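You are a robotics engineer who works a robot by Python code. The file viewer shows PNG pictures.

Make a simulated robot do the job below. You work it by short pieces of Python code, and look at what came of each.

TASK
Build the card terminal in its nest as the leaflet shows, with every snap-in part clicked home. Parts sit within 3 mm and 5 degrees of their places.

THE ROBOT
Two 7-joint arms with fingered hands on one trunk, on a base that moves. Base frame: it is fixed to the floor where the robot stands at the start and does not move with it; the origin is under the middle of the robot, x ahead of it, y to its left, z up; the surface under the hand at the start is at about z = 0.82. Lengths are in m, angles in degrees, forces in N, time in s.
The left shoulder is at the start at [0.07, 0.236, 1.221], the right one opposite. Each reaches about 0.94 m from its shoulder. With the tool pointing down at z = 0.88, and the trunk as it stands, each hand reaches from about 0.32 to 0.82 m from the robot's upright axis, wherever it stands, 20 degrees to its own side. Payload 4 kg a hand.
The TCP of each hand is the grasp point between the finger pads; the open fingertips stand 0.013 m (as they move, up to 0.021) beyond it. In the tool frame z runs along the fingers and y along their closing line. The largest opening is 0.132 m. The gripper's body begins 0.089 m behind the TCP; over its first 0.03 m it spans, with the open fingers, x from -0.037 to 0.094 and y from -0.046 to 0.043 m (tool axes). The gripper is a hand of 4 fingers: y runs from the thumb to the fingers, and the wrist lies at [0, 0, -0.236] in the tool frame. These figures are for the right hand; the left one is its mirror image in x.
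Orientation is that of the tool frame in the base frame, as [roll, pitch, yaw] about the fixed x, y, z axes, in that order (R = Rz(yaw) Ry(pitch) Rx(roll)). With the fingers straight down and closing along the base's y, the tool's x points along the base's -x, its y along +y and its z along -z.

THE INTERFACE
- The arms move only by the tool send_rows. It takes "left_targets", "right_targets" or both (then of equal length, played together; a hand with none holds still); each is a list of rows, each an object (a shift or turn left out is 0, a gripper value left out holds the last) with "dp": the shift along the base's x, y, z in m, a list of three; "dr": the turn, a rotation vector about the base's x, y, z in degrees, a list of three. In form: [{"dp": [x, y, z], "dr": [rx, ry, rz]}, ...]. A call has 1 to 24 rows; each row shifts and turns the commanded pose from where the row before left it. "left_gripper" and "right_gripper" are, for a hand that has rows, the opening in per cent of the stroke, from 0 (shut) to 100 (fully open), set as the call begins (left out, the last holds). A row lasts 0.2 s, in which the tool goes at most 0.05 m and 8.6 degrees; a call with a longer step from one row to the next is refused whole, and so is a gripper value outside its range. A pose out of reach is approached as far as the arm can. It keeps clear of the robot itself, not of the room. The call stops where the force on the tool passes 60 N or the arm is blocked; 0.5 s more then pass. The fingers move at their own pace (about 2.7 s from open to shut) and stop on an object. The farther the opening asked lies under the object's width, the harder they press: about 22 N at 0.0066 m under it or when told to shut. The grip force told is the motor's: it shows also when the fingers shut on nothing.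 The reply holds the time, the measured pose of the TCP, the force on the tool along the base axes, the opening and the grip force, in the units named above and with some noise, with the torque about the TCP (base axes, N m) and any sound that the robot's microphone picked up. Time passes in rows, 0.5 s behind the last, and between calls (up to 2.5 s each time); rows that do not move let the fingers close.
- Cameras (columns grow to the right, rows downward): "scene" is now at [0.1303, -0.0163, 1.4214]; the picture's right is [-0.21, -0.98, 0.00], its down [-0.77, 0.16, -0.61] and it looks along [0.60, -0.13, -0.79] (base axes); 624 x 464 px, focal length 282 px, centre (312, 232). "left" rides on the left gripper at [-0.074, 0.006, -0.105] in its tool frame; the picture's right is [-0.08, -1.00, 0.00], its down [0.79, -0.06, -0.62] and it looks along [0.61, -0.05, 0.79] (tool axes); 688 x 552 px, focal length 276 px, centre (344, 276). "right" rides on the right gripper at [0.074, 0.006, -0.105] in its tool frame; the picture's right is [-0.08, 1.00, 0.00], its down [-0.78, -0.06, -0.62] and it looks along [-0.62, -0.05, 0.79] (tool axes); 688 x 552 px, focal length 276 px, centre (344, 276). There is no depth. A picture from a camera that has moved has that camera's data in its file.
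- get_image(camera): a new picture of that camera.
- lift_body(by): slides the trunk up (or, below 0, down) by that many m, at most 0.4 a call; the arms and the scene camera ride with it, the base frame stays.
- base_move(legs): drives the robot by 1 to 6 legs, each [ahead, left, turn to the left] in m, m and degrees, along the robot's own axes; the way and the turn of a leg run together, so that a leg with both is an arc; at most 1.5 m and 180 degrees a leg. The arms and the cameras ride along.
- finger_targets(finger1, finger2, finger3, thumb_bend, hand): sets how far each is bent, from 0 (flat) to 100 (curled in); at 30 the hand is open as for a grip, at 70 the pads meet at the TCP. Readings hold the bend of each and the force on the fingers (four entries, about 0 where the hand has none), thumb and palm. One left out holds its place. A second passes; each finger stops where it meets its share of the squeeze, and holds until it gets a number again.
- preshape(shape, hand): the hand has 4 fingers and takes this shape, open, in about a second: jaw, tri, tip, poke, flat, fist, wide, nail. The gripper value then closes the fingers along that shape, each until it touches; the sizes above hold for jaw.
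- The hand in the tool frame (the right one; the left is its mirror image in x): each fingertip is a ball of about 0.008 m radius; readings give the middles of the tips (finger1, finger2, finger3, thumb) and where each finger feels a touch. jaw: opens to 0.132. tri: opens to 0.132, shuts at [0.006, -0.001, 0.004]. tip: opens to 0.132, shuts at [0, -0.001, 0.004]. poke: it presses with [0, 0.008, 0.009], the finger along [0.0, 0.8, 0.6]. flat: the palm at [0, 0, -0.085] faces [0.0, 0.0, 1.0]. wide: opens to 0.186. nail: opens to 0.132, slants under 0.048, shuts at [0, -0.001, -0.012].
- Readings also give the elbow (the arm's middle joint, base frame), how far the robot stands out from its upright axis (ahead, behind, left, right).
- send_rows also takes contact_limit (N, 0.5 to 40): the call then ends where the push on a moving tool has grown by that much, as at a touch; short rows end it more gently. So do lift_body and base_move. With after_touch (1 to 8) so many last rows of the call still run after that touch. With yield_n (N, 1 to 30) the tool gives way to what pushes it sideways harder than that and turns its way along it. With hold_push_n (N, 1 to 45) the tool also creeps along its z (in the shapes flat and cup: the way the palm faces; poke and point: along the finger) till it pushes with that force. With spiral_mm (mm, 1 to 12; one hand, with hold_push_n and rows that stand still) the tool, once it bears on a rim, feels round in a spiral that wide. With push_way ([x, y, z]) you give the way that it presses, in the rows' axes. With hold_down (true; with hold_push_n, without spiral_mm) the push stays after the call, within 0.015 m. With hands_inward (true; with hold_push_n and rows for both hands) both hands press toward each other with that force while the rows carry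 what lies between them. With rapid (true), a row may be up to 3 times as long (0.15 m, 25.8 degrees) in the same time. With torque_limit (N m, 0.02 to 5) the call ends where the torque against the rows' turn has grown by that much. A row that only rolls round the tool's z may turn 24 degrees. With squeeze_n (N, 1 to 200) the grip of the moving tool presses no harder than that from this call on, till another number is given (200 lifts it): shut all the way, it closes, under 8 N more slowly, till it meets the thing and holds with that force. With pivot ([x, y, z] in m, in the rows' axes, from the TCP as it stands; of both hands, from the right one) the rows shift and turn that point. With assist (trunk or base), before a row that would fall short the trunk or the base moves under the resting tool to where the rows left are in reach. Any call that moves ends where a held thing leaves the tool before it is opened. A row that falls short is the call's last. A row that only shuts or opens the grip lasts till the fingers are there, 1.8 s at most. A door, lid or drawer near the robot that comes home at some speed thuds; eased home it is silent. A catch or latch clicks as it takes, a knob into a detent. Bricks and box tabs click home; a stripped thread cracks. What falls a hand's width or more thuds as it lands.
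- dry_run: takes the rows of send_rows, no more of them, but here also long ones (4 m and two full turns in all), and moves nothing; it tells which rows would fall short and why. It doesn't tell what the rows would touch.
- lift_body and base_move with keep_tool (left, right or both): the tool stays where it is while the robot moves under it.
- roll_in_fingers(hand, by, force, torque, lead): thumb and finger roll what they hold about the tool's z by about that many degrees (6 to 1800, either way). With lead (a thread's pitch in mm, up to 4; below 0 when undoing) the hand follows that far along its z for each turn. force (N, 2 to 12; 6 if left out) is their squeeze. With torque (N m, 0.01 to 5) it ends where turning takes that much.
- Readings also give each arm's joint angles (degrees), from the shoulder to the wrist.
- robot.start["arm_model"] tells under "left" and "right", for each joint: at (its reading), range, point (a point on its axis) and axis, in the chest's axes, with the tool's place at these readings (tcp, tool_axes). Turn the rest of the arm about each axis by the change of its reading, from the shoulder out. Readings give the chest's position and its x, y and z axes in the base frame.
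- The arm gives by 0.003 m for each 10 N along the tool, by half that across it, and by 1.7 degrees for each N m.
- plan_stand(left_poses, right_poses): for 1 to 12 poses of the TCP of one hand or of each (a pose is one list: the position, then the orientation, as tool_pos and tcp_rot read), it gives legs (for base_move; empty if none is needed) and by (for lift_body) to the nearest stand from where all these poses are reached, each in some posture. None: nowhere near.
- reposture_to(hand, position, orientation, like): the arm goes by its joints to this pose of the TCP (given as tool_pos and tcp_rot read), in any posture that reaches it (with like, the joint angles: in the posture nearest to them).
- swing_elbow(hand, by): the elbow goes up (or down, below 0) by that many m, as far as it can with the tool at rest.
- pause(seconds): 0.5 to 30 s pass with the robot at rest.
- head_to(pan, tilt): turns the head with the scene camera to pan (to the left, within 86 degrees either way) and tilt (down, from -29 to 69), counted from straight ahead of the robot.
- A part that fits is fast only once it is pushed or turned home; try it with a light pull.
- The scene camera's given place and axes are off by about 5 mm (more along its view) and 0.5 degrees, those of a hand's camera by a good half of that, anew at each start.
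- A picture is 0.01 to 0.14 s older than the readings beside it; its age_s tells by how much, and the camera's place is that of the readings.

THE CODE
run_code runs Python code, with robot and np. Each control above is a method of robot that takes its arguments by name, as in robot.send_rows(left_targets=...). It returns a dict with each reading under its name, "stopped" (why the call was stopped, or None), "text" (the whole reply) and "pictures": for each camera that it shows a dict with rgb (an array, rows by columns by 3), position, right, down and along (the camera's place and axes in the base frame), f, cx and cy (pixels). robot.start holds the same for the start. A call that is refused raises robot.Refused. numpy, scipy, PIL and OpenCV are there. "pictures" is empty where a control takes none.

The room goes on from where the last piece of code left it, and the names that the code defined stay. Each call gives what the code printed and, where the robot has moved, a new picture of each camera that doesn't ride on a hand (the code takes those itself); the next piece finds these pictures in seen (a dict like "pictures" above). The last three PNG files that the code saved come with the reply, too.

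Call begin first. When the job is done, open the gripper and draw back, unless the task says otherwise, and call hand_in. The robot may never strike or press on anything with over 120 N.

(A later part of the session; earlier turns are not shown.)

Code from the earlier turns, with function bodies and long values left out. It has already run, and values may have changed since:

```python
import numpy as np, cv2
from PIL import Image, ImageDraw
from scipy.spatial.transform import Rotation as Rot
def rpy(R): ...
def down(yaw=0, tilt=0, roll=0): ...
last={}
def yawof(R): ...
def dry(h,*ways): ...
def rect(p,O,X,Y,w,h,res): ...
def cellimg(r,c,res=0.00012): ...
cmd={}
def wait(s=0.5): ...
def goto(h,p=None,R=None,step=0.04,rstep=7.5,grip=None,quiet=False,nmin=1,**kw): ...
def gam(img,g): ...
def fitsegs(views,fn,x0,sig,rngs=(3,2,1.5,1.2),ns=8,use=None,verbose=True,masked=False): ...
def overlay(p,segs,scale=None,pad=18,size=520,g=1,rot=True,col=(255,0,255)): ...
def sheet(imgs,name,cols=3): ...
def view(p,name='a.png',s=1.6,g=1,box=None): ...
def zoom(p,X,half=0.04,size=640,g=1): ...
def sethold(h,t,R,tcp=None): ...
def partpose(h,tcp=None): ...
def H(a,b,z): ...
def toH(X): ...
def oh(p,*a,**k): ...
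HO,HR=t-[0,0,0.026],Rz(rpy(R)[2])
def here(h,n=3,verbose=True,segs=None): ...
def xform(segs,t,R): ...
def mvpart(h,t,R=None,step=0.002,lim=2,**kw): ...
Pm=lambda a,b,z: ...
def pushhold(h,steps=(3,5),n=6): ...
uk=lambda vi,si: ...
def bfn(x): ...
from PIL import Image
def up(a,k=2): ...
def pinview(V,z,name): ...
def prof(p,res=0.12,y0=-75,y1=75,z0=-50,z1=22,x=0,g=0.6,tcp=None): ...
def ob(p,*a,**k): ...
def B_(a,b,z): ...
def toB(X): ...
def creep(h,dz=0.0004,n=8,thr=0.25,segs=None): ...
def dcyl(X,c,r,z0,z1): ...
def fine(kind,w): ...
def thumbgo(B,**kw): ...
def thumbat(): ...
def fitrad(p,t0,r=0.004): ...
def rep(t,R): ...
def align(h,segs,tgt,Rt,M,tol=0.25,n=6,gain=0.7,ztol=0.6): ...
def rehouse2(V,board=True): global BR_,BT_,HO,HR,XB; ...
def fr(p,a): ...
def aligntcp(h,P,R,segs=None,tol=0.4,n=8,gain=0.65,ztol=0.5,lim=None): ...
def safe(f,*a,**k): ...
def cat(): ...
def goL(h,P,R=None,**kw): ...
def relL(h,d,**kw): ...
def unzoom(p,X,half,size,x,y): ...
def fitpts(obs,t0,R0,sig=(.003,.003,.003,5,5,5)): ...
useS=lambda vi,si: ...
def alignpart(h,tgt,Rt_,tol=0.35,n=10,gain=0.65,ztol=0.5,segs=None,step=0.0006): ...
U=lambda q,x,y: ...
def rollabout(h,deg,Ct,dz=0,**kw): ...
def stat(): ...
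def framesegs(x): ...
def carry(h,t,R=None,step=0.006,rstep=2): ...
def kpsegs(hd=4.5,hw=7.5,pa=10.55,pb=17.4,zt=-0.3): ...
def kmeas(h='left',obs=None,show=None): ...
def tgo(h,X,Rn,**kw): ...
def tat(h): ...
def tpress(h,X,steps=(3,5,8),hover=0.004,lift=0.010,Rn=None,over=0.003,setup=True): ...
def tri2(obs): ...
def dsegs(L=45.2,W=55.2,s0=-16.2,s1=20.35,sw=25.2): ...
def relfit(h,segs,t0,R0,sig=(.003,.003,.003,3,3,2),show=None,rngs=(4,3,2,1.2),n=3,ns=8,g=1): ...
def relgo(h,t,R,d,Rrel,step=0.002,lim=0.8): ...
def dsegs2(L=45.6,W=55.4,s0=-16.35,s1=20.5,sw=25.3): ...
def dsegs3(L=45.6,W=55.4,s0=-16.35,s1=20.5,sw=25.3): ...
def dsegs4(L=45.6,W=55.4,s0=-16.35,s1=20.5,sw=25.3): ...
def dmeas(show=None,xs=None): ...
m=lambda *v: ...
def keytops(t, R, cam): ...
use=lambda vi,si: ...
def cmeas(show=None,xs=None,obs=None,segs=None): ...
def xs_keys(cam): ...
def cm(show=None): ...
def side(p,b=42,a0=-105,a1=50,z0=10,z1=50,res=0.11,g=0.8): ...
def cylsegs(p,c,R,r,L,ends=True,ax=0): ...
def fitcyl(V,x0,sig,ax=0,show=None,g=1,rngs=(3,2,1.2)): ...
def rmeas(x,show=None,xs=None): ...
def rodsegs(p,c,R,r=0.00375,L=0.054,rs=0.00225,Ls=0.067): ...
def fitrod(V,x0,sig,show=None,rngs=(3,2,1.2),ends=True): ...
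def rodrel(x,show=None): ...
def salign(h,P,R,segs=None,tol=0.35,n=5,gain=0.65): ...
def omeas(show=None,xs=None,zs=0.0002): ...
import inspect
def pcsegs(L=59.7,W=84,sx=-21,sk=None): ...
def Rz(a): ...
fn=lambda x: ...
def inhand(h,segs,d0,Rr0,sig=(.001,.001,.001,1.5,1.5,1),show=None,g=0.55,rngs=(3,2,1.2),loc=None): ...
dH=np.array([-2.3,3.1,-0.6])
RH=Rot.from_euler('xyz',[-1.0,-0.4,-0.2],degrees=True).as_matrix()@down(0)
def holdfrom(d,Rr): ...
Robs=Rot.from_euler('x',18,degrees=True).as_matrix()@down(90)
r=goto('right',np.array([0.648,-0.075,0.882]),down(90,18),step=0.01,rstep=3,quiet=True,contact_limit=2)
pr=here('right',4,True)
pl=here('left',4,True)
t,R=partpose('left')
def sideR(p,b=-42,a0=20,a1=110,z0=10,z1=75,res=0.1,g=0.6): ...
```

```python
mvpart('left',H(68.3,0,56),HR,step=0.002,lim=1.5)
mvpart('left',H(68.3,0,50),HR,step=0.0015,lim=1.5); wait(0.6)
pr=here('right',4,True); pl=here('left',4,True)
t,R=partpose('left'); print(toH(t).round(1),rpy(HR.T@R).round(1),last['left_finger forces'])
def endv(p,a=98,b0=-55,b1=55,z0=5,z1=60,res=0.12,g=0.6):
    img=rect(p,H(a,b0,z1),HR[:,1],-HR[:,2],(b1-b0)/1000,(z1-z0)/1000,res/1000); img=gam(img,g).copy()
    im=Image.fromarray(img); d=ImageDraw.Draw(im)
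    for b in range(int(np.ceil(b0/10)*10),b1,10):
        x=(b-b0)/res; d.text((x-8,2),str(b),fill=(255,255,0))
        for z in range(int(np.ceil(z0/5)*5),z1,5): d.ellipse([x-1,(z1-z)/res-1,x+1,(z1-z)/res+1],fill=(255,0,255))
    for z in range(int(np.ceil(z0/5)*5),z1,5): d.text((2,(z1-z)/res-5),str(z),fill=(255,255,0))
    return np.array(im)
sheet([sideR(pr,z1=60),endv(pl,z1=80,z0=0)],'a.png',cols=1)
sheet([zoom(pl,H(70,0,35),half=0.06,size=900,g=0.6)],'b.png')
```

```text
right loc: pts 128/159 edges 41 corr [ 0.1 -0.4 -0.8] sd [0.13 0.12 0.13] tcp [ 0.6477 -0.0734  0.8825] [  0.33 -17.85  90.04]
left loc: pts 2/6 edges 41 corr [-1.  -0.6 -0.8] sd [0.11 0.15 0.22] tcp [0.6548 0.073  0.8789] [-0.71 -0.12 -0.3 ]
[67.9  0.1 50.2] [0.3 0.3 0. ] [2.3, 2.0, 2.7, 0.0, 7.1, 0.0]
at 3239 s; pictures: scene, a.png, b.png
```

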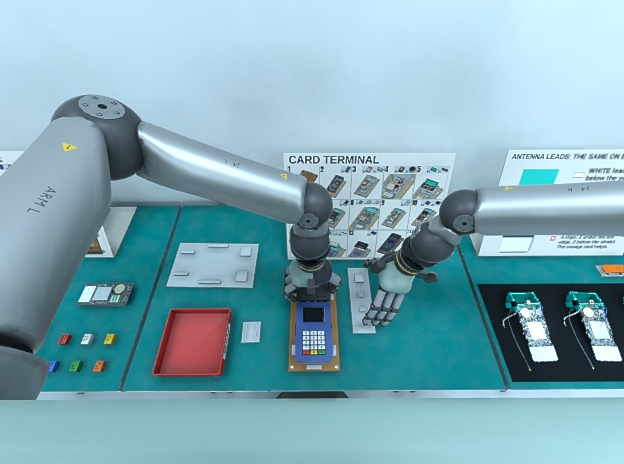

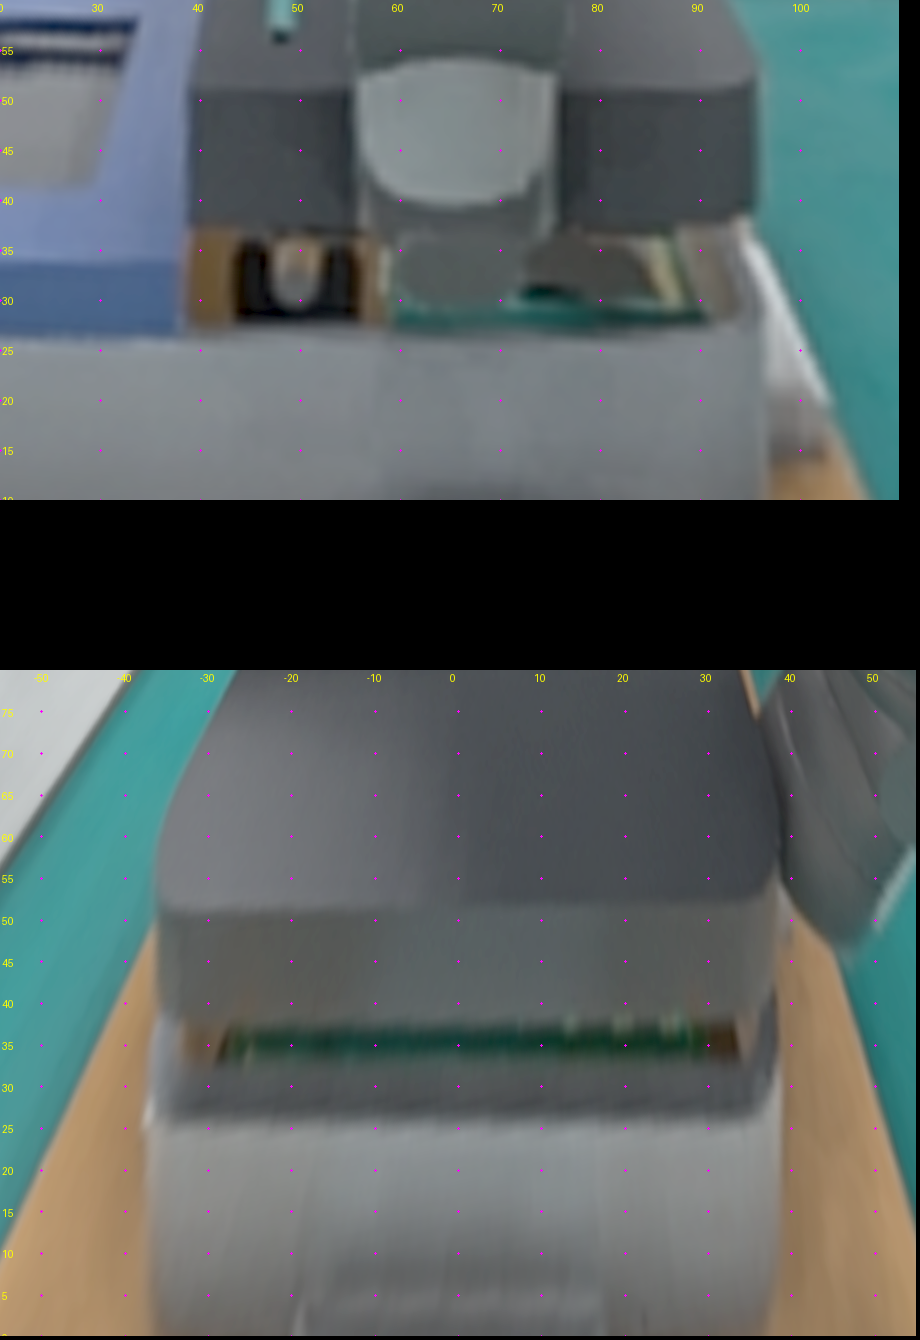

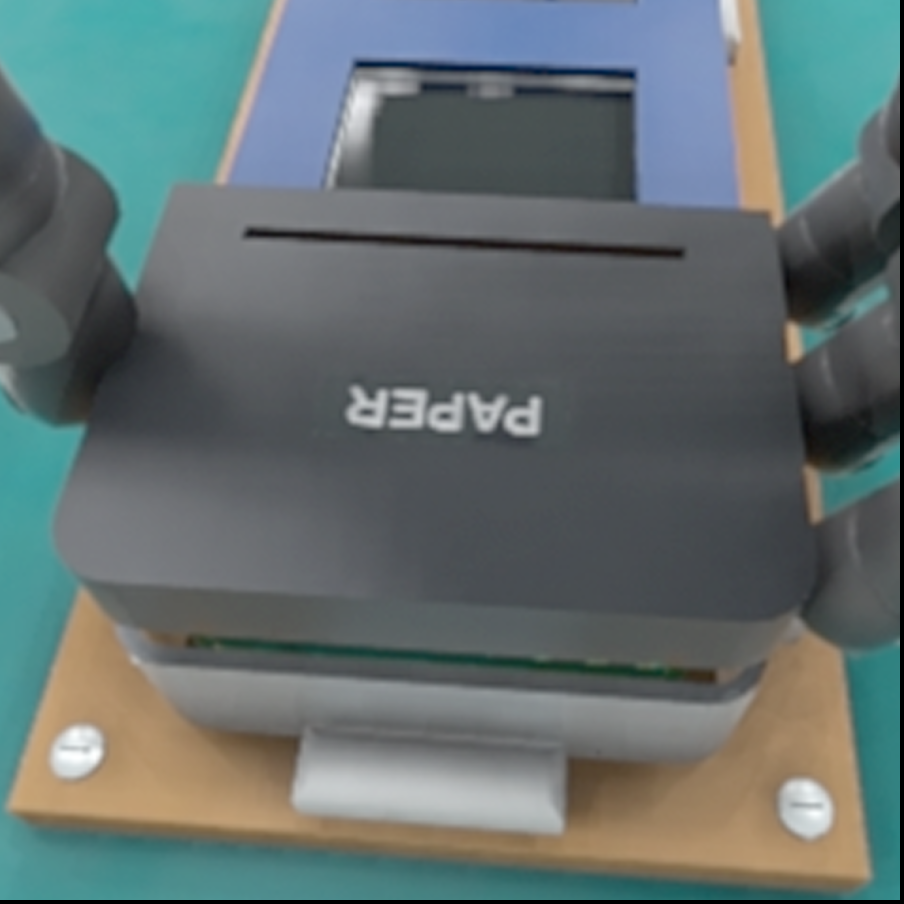

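```python
r=mvpart('left',H(68.1,-0.2,44),HR,step=0.001,lim=1.2); wait(0.6)
pr=here('right',4,True); pl=here('left',4,True)
t,R=partpose('left'); print(toH(t).round(1),rpy(HR.T@R).round(1),last['left_finger forces'])
sheet([sideR(pr,z1=60),endv(pl,z1=60,z0=0)],'a.png',cols=1)
```

```text
>> stopped in row 5 (left hand): the force on the tool changed by as much as was asked; the commanded pose now lies on the row's line, as far along as the tool got
    ['left_touch: [[-0.0233, 0.039, 0.0057], [0.0001, 0.0396, 0.0061], [0.0228, 0.0377, 0.0046], [-0.0005, -0.0452, 0.0013]]']
right loc: pts 122/154 edges 33 corr [ 0.1 -0.4 -0.8] sd [0.14 0.13 0.13] tcp [ 0.6477 -0.0734  0.8825] [  0.33 -17.86  90.04]
left loc: pts 1/4 edges 42 corr [ 0.8 -0.2 -0.7] sd [0.11 0.15 0.22] tcp [0.6548 0.0731 0.8761] [-1.2  -0.52 -0.39]
[67.8  0.2 47.4] [-0.2 -0.1 -0.1] [2.2, 2.0, 2.9, 0.0, 7.3, 0.0]
at 3242 s; pictures: scene, a.png
```

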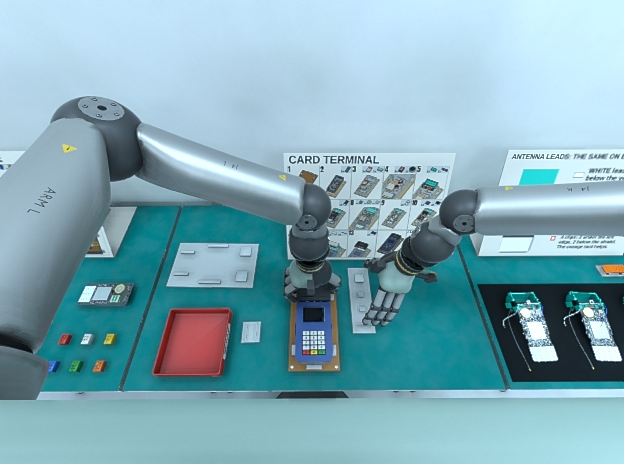

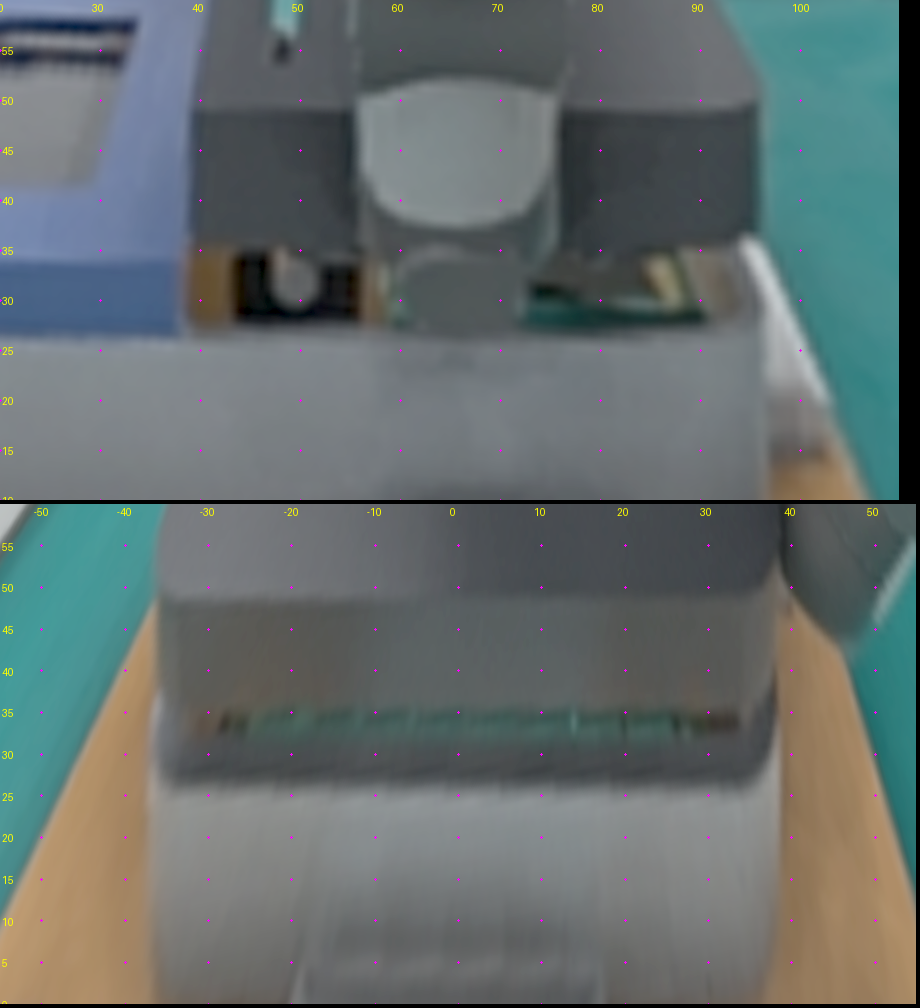

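```python
r=robot.pause(seconds=2); print(r['left_mean force'] if 'left_mean force' in r else r['text'], r['left_wrist_torque'])
sheet([zoom(pr,H(45,-42,33),half=0.025,size=700,g=0.55),zoom(pr,H(85,-42,33),half=0.025,size=700,g=0.55)],'a.png')
sheet([cellimg(2,2,0.0001)],'b.png')
```

```text
[-0.19, -0.23, 0.51] [0.02, -0.02, 0.02]
at 3244 s; pictures: scene, a.png, b.png
```

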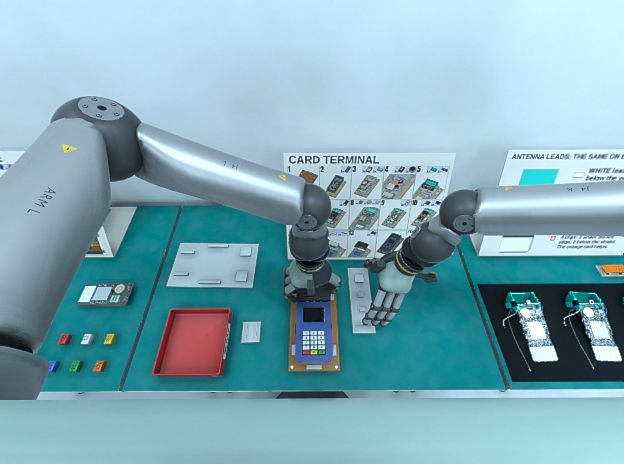

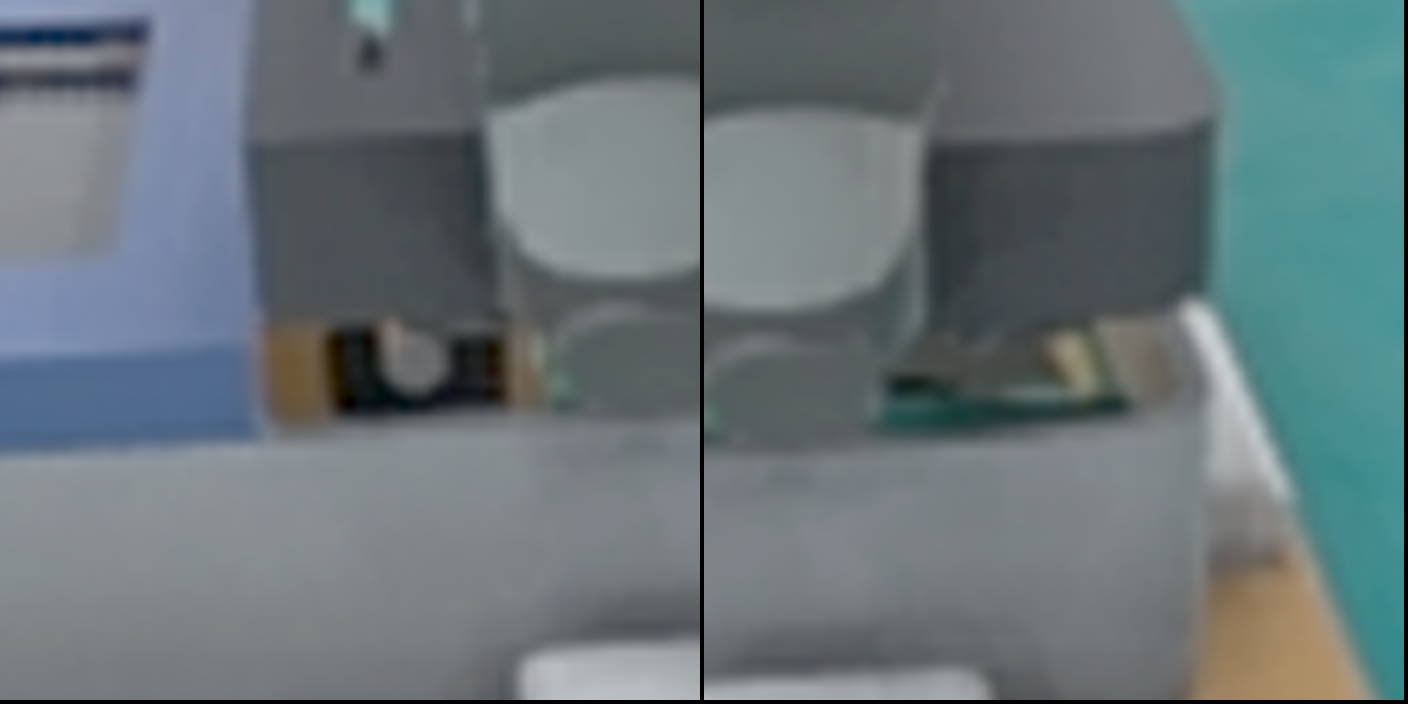

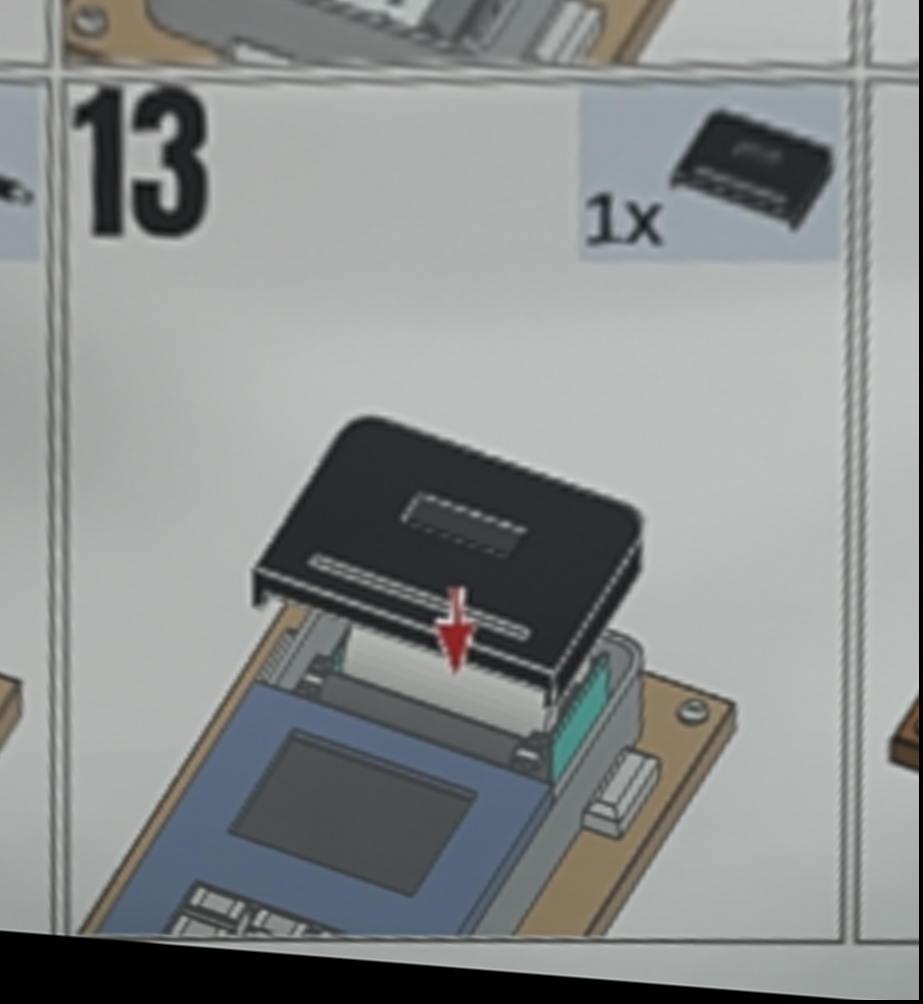

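```python
L=59.7;W=84.4
PT=[(m(-L/2,-W/2+3,0),m(-L/2,W/2-3,0)),
    (m(L/2,-W/2+11,0),m(L/2,W/2-11,0)),
    (m(-L/2+2,-W/2,0),m(-14,-W/2,0)),(m(10,-W/2,0),m(L/2-10,-W/2,0)),
    (m(-L/2+2,W/2,0),m(L/2-10,W/2,0)),
    (m(-L/2,-W/2,-1),m(-L/2,-W/2,-12)),
    (m(-L/2+1,-W/2,-13.3),m(-24,-W/2,-13.3)),
    (m(L/2,-W/2+11,-13.3),m(L/2,W/2-11,-13.3))]
t0,R0=partpose('left')
fn=lambda x:xform(PT,x[:3],Rot.from_rotvec(x[3:],degrees=True).as_matrix()@R0)
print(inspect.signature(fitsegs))
sheet([overlay(pl,fn(np.r_[t0,0,0,0]),size=800,g=0.55),overlay(pr,fn(np.r_[t0,0,0,0]),size=800,g=0.55)],'a.png')
sheet([oh(pl,25,110,-55,55,48.3,res=0.12,g=0.55),oh(pl,-20,65,-55,55,33.5,res=0.12,g=0.55)],'b.png',cols=1)
```

```text
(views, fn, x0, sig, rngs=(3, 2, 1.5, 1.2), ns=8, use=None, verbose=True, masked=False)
at 3244 s; pictures: a.png, b.png
```

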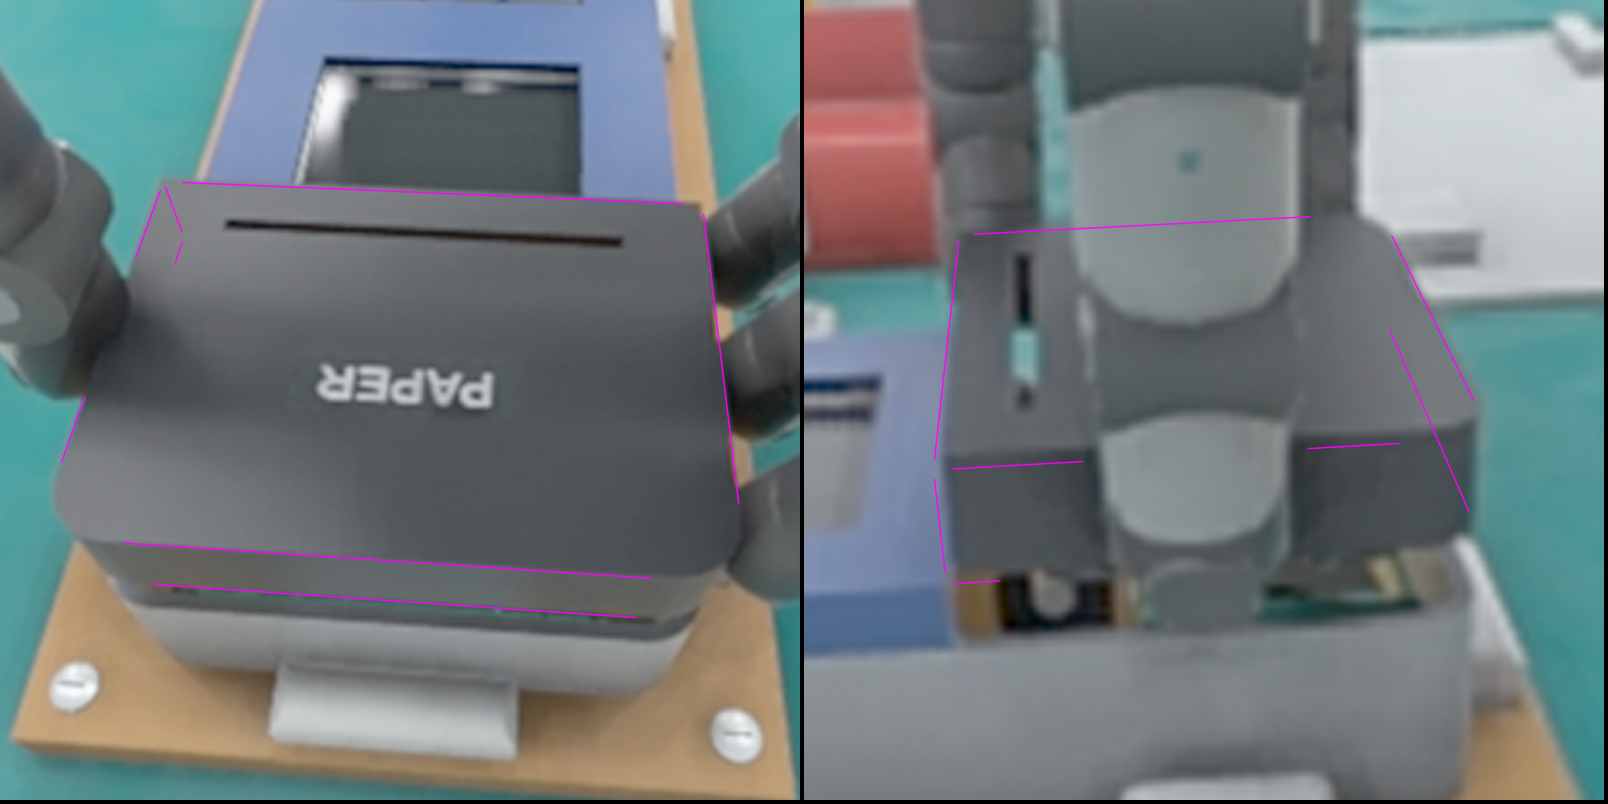

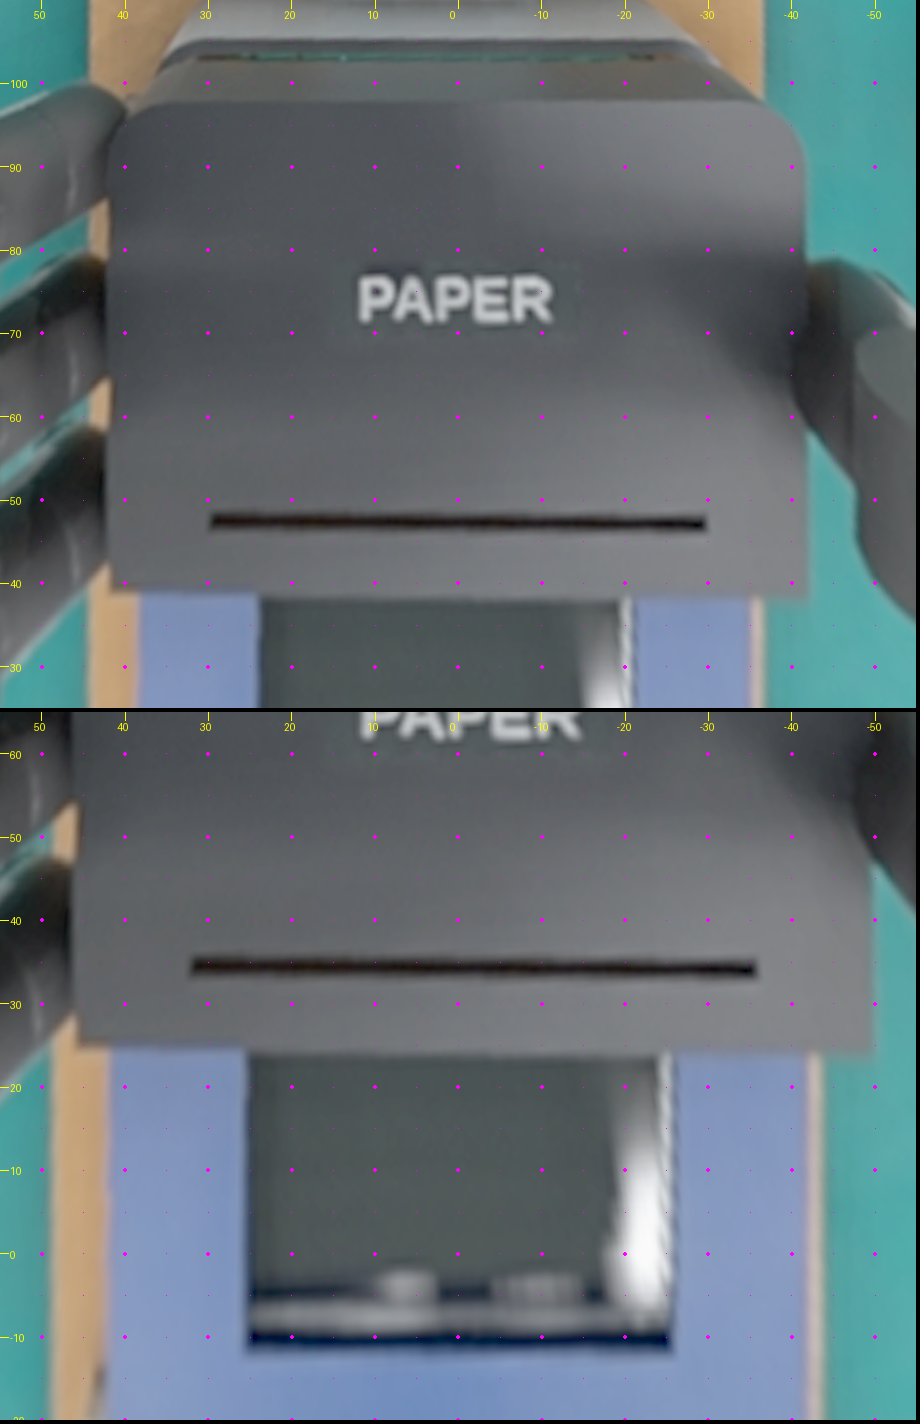

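```python
PT=[(m(-L/2,-W/2+3,0),m(-L/2,W/2-3,0)),        #0 near top
    (m(L/2,-W/2+11,0),m(L/2,W/2-11,0)),         #1 far top
    (m(-L/2+2,-W/2,0),m(-16,-W/2,0)),           #2 right top near
    (m(12,-W/2,0),m(L/2-9,-W/2,0)),             #3 right top far
    (m(-L/2+2,W/2,0),m(L/2-10,W/2,0)),          #4 left top
    (m(-L/2,-W/2,-1),m(-L/2,-W/2,-12)),         #5 near right vertical
    (m(-L/2+1,-W/2,-13.3),m(-24,-W/2,-13.3)),   #6 right bottom near
    (m(L/2,-W/2+11,-13.3),m(L/2,W/2-11,-13.3)), #7 far bottom
    (m(-L/2,-W/2+3,0),m(-L/2,5,0)),             #8 near top (right half)
    (m(17,-W/2,-13.3),m(21,-W/2,-13.3))]        #9 right bottom far
USE=[[0,1,2,3,4],[1,2,3,5,6,8,9]]
def pcfit(pl,pr,t0=None,R0=None,show='a.png'):
    if t0 is None: t0,R0=partpose('left')
    fn=lambda x:xform(PT,x[:3],Rot.from_rotvec(x[3:],degrees=True).as_matrix()@R0)
    x=fitsegs([pl,pr],fn,np.r_[t0,0,0,0],(.001,.001,.001,1.5,1.5,1),rngs=(2.5,2,1.5,1.2),ns=10,use=USE)
    t=x[:3];R=Rot.from_rotvec(x[3:],degrees=True).as_matrix()@R0
    print('cover in H',toH(t).round(2),rpy(HR.T@R).round(2))
    S=fn(x)
    if show: sheet([overlay(pl,[S[i] for i in USE[0]],size=800,g=0.55),overlay(pr,[S[i] for i in USE[1]],size=800,g=0.55)],show)
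    return t,R
t,R=pcfit(pl,pr,t0+[0.0003,0,0.0008],Rot.from_euler('x',-0.8,degrees=True).as_matrix()@R0)
```

```text
Traceback (most recent call last):
  File "code430", line 22, in <module>
    t,R=pcfit(pl,pr,t0+[0.0003,0,0.0008],Rot.from_euler('x',-0.8,degrees=True).as_matrix()@R0)
        ~~~~~^^^^^^^^^^^^^^^^^^^^^^^^^^^^^^^^^^^^^^^^^^^^^^^^^^^^^^^^^^^^^^^^^^^^^^^^^^^^^^^^^
  File "code430", line 16, in pcfit
    x=fitsegs([pl,pr],fn,np.r_[t0,0,0,0],(.001,.001,.001,1.5,1.5,1),rngs=(2.5,2,1.5,1.2),ns=10,use=USE)
TypeError: 'list' object is not callable
at 3244 s; pictures: none, as the robot has not moved
```

```python
calls=[]
def probe(*a): calls.append([type(z).__name__ if not isinstance(z,(int,np.integer)) else z for z in a]); return True
t0,R0=partpose('left')
fn=lambda x:xform(PT,x[:3],Rot.from_rotvec(x[3:],degrees=True).as_matrix()@R0)
x=fitsegs([pl,pr],fn,np.r_[t0,0,0,0],(.001,.001,.001,1.5,1.5,1),rngs=(2,),ns=10,use=probe)
print(calls[:3],calls[-3:])
```

```text
fit [ 0.65726  0.07038  0.87747 -0.60034  0.27057  0.63942] sd [0.00004 0.00004 0.00007 0.1112  0.09767 0.07423] med|r| 0.23 n=148
[[0, 0], [0, 1], [0, 2]] [[1, 7], [1, 8], [1, 9]]
at 3244 s; pictures: none, as the robot has not moved
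```

```python
def pcfit(pl,pr,t0=None,R0=None,show='a.png'):
    if t0 is None: t0,R0=partpose('left')
    fn=lambda x:xform(PT,x[:3],Rot.from_rotvec(x[3:],degrees=True).as_matrix()@R0)
    x=fitsegs([pl,pr],fn,np.r_[t0,0,0,0],(.001,.001,.001,1.5,1.5,1),rngs=(2.5,2,1.5,1.2),ns=10,use=lambda v,s:s in USE[v])
    t=x[:3];R=Rot.from_rotvec(x[3:],degrees=True).as_matrix()@R0
    print('cover in H',toH(t).round(2),rpy(HR.T@R).round(2))
    S=fn(x)
    if show: sheet([overlay(pl,[S[i] for i in USE[0]],size=800,g=0.55),overlay(pr,[S[i] for i in USE[1]],size=800,g=0.55)],show)
    return t,R
t,R=pcfit(pl,pr,t0+[0.0003,0,0.0008],Rot.from_euler('x',-0.8,degrees=True).as_matrix()@R0)
for c in [(-L/2,42,-13.3),(-L/2,-42,-13.3),(L/2,33,-13.3),(L/2,-33,-13.3)]: print(toH(t+R@m(*c)).round(1))
```

```text
fit [0.65728 0.07039 0.87747 0.18659 0.21892 0.63667] sd [0.00006 0.00004 0.00009 0.13357 0.10815 0.08279] med|r| 0.20 n=110
cover in H [68.05  0.54 48.17] [-0.81  0.1   0.56]
[37.8 42.1 34.3]
[ 38.6 -41.9  35.5]
[97.6 33.6 34.4]
[ 98.2 -32.3  35.3]
at 3244 s; pictures: a.png
```

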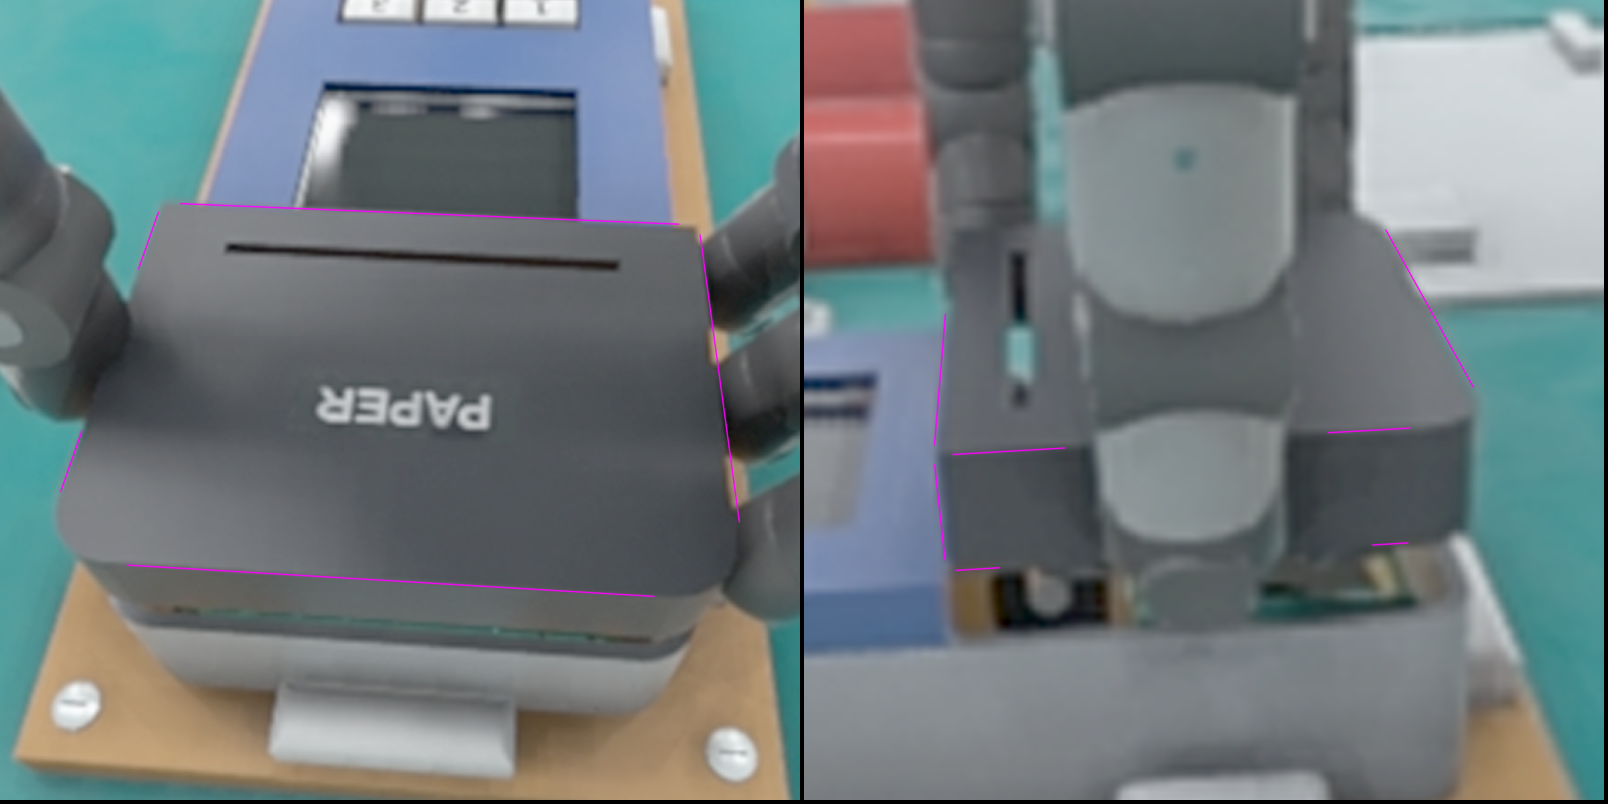

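```python
sethold('left',t,R)
r=mvpart('left',H(68.1,0.5,49.3),R,step=0.001,lim=3)
r=mvpart('left',H(68.5,0,49),HR,step=0.0007,lim=2); wait(0.6)
pr=here('right',4,False); pl=here('left',4,False)
t,R=pcfit(pl,pr); sethold('left',t,R)
r=robot.pause(seconds=1.5); print(r['left_mean force'])
```

```text
fit [ 0.65717  0.06954  0.87789 -0.16957 -0.35608  0.0362 ] sd [0.00005 0.00004 0.00009 0.12742 0.11293 0.08516] med|r| 0.21 n=109
cover in H [67.94 -0.3  48.59] [-0.39 -0.27  0.19]
[0.09, -0.18, -0.34]
at 3248 s; pictures: scene, a.png
```

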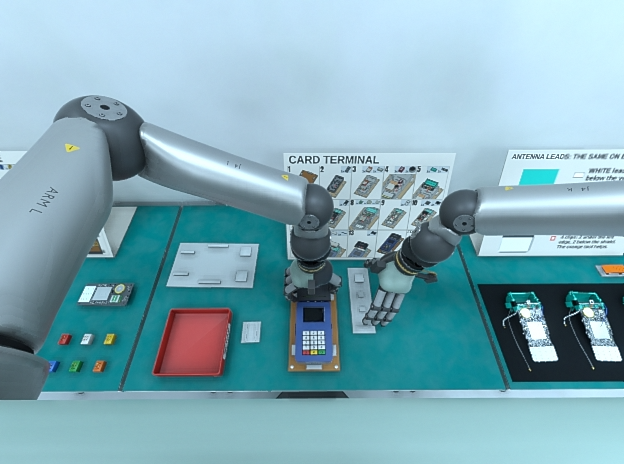

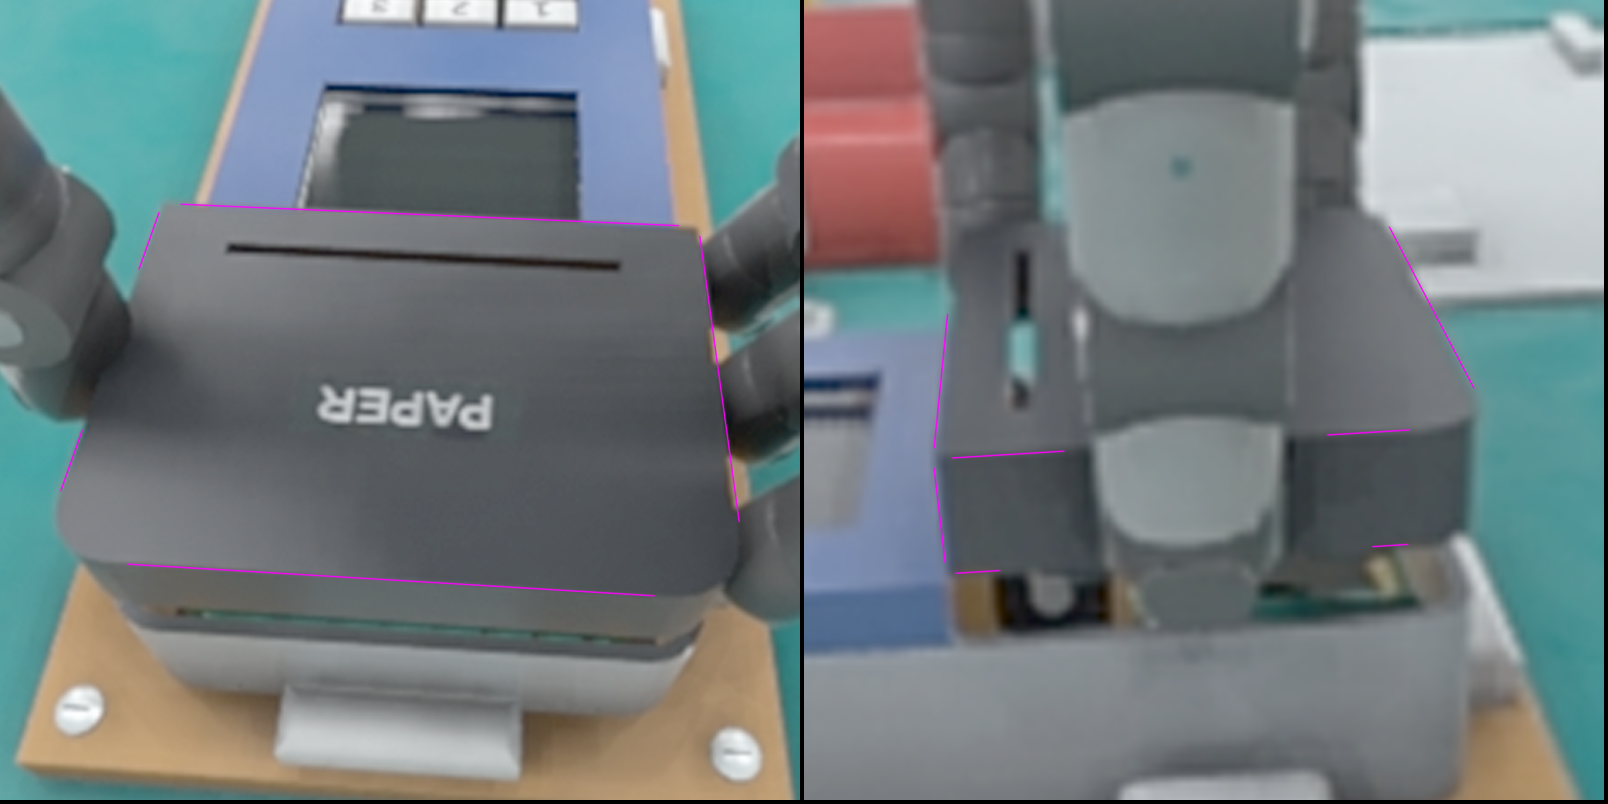

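```python
r=mvpart('left',H(68.8,0,48.6),HR,step=0.0007,lim=2); wait(0.4)
r=mvpart('left',H(68.7,0,44.5),HR,step=0.0008,lim=1.2); wait(0.6)
pr=here('right',4,False); pl=here('left',4,False)
t,R=pcfit(pl,pr,show=None); sethold('left',t,R)
r=robot.pause(seconds=1.5); print(r['left_mean force'])
sheet([sideR(pr,z1=60),endv(pl,z1=60,z0=0)],'a.png',cols=1)
```

```text
Traceback (most recent call last):
  File "code434", line 2, in <module>
    r=mvpart('left',H(68.8,0,48.6),HR,step=0.0007,lim=2); wait(0.4)
                                                          ~~~~^^^^^
Refused: 0.4 is not a number from 0.5 to 30
at 3249 s; pictures: scene
```

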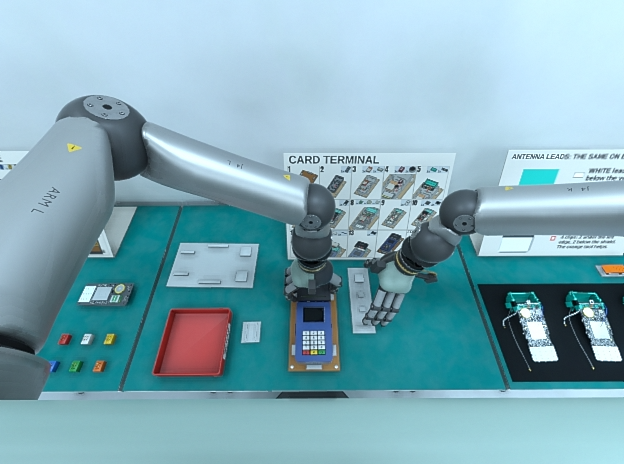

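```python
r=mvpart('left',H(68.7,0,44.5),HR,step=0.0008,lim=1.2); wait(0.6)
pr=here('right',4,False); pl=here('left',4,False)
t,R=pcfit(pl,pr,show=None); sethold('left',t,R)
r=robot.pause(seconds=1.5); print(r['left_mean force'])
sheet([sideR(pr,z1=60),endv(pl,z1=60,z0=0)],'a.png',cols=1)
```

```text
fit [ 0.658    0.07012  0.87318  0.04051 -0.06423  0.00257] sd [0.00006 0.00004 0.00008 0.11742 0.11349 0.08482] med|r| 0.22 n=109
cover in H [68.78  0.28 43.88] [ 0.16 -0.13 -0.3 ]
[-0.05, 0.03, 0.02]
at 3253 s; pictures: scene, a.png
```

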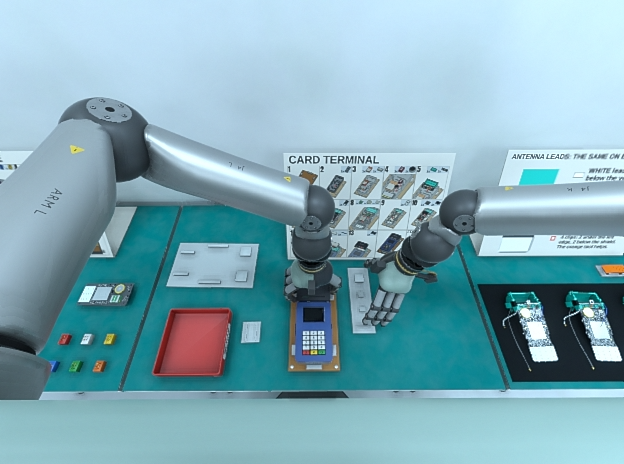

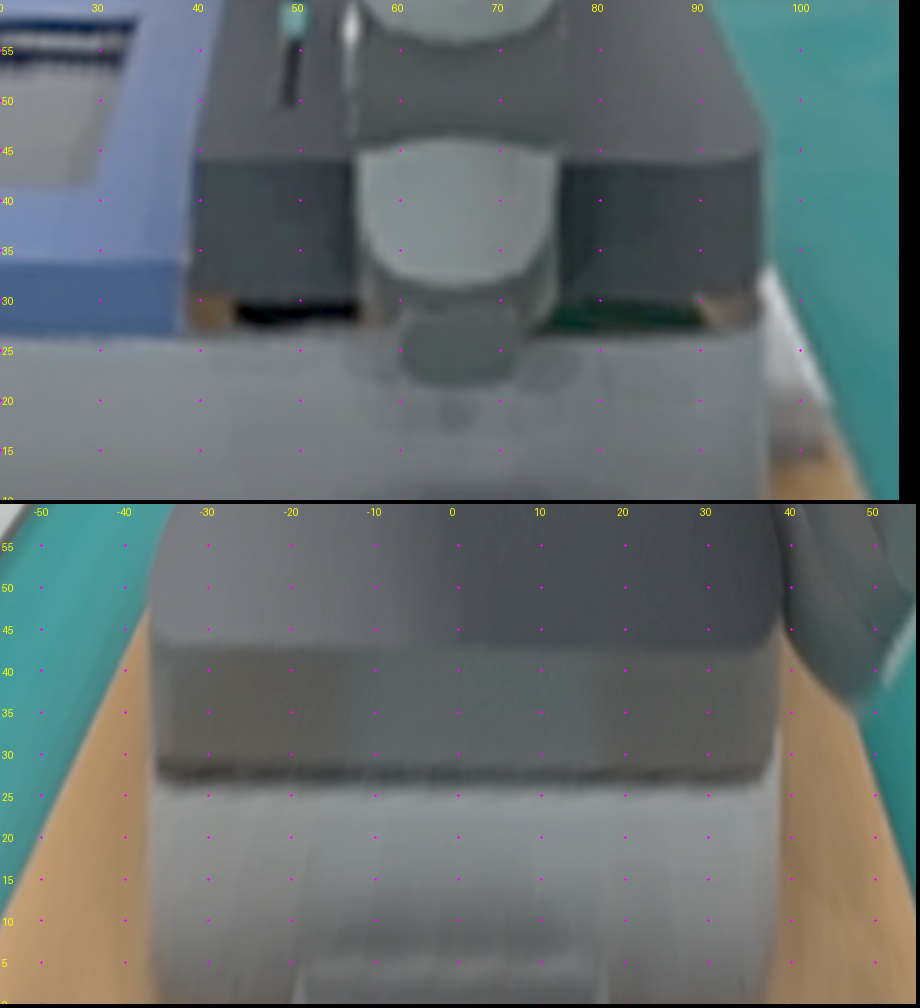

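```python
r=mvpart('left',H(68.3,0,43.5),HR,step=0.0006,lim=2); wait(0.5)
r=mvpart('left',H(68.3,0,38.5),HR,step=0.0006,lim=1.5); print('snap' in r['text'], [l for l in r['text'].split('\n') if 'heard' in l or 'stopped' in l]); 
r=robot.pause(seconds=1.0); print(r['left_mean force'],r['left_finger forces'],[l for l in r['text'].split('\n') if 'heard' in l])
pr=here('right',4,False); pl=here('left',4,False)
t,R=pcfit(pl,pr,show=None); sethold('left',t,R)
sheet([sideR(pr,z1=60),endv(pl,z1=60,z0=0)],'a.png',cols=1)
```

```text
False []
[0.03, -0.23, 1.99] [2.2, 2.0, 2.7, 0.0, 7.2, 0.0] []
fit [ 0.65752  0.0697   0.86864 -0.58608 -0.00246 -0.02847] sd [0.00005 0.00004 0.00008 0.11815 0.09563 0.07739] med|r| 0.14 n=110
cover in H [68.3  -0.15 39.34] [-0.32 -0.16  0.16]
at 3258 s; pictures: scene, a.png
```

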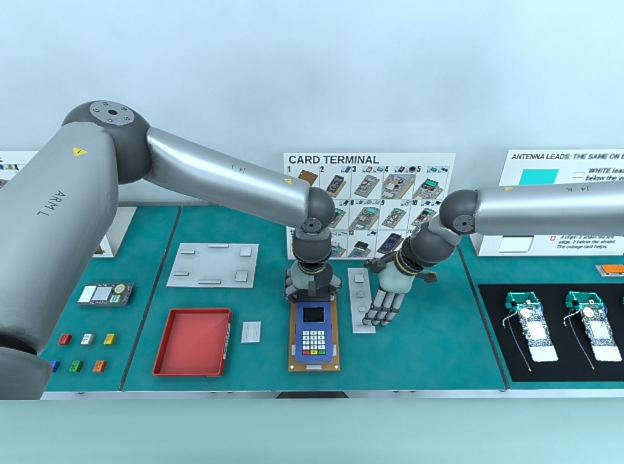

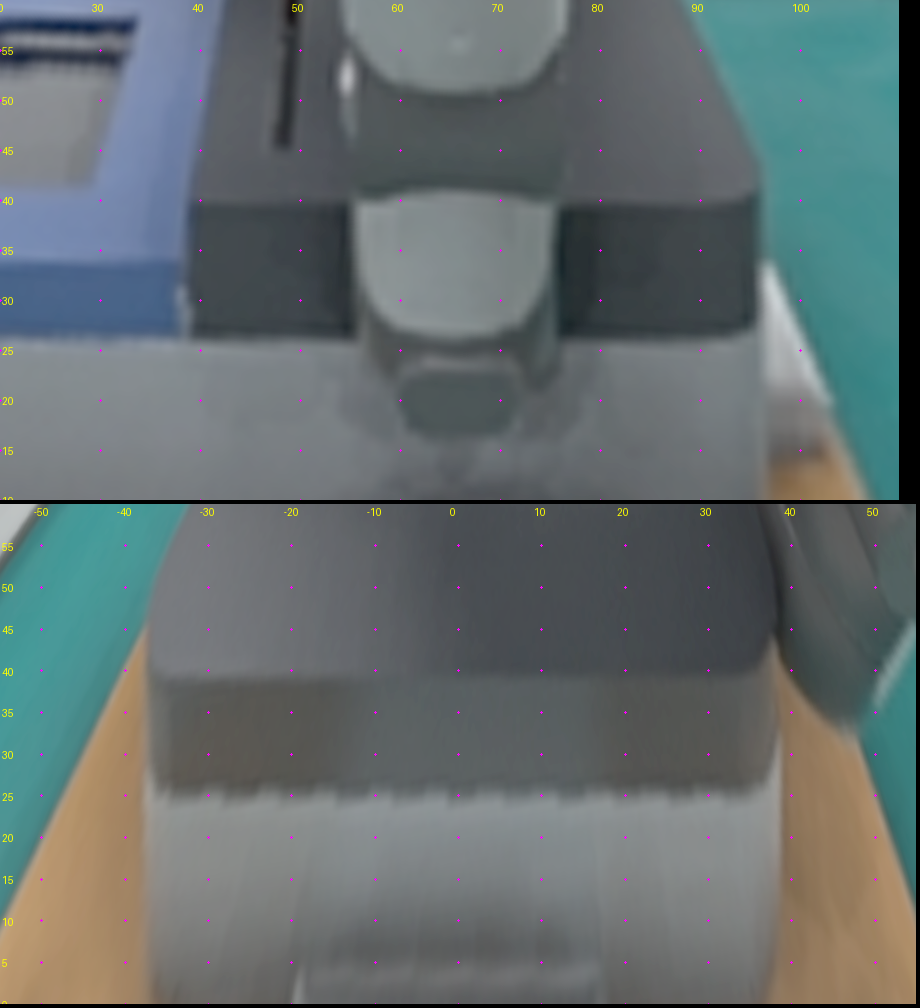

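```python
ok=pushhold('left',(3,4))
print(ok,last['left_finger forces'],last['left_touch'])
```

```text
F 3 tcp [66.4  2.7 39. ]
    ['left_mean force: [-0.17, -0.05, 2.72]', 'left_touch: [[-0.0236, 0.0387, 0.0057], [0.0004, 0.039, 0.0057], [0.0227, 0.0384, 0.0048], [-0.0001, -0.0448, 0.0009]]']
F 4 tcp [66.4  2.7 38.8]
    ['left_mean force: [-0.22, -0.03, 3.54]', 'left_touch: [[-0.023, 0.0393, 0.0049], [-0.0003, 0.0388, 0.0065], [0.0229, 0.0387, 0.0048], [-0.0002, -0.0447, 0.0009]]']
False [2.2, 2.0, 2.7, 0.0, 7.3, 0.0] [[-0.023, 0.0393, 0.0049], [-0.0003, 0.0388, 0.0065], [0.0229, 0.0387, 0.0048], [-0.0002, -0.0447, 0.0009]]
at 3261 s; pictures: scene
```

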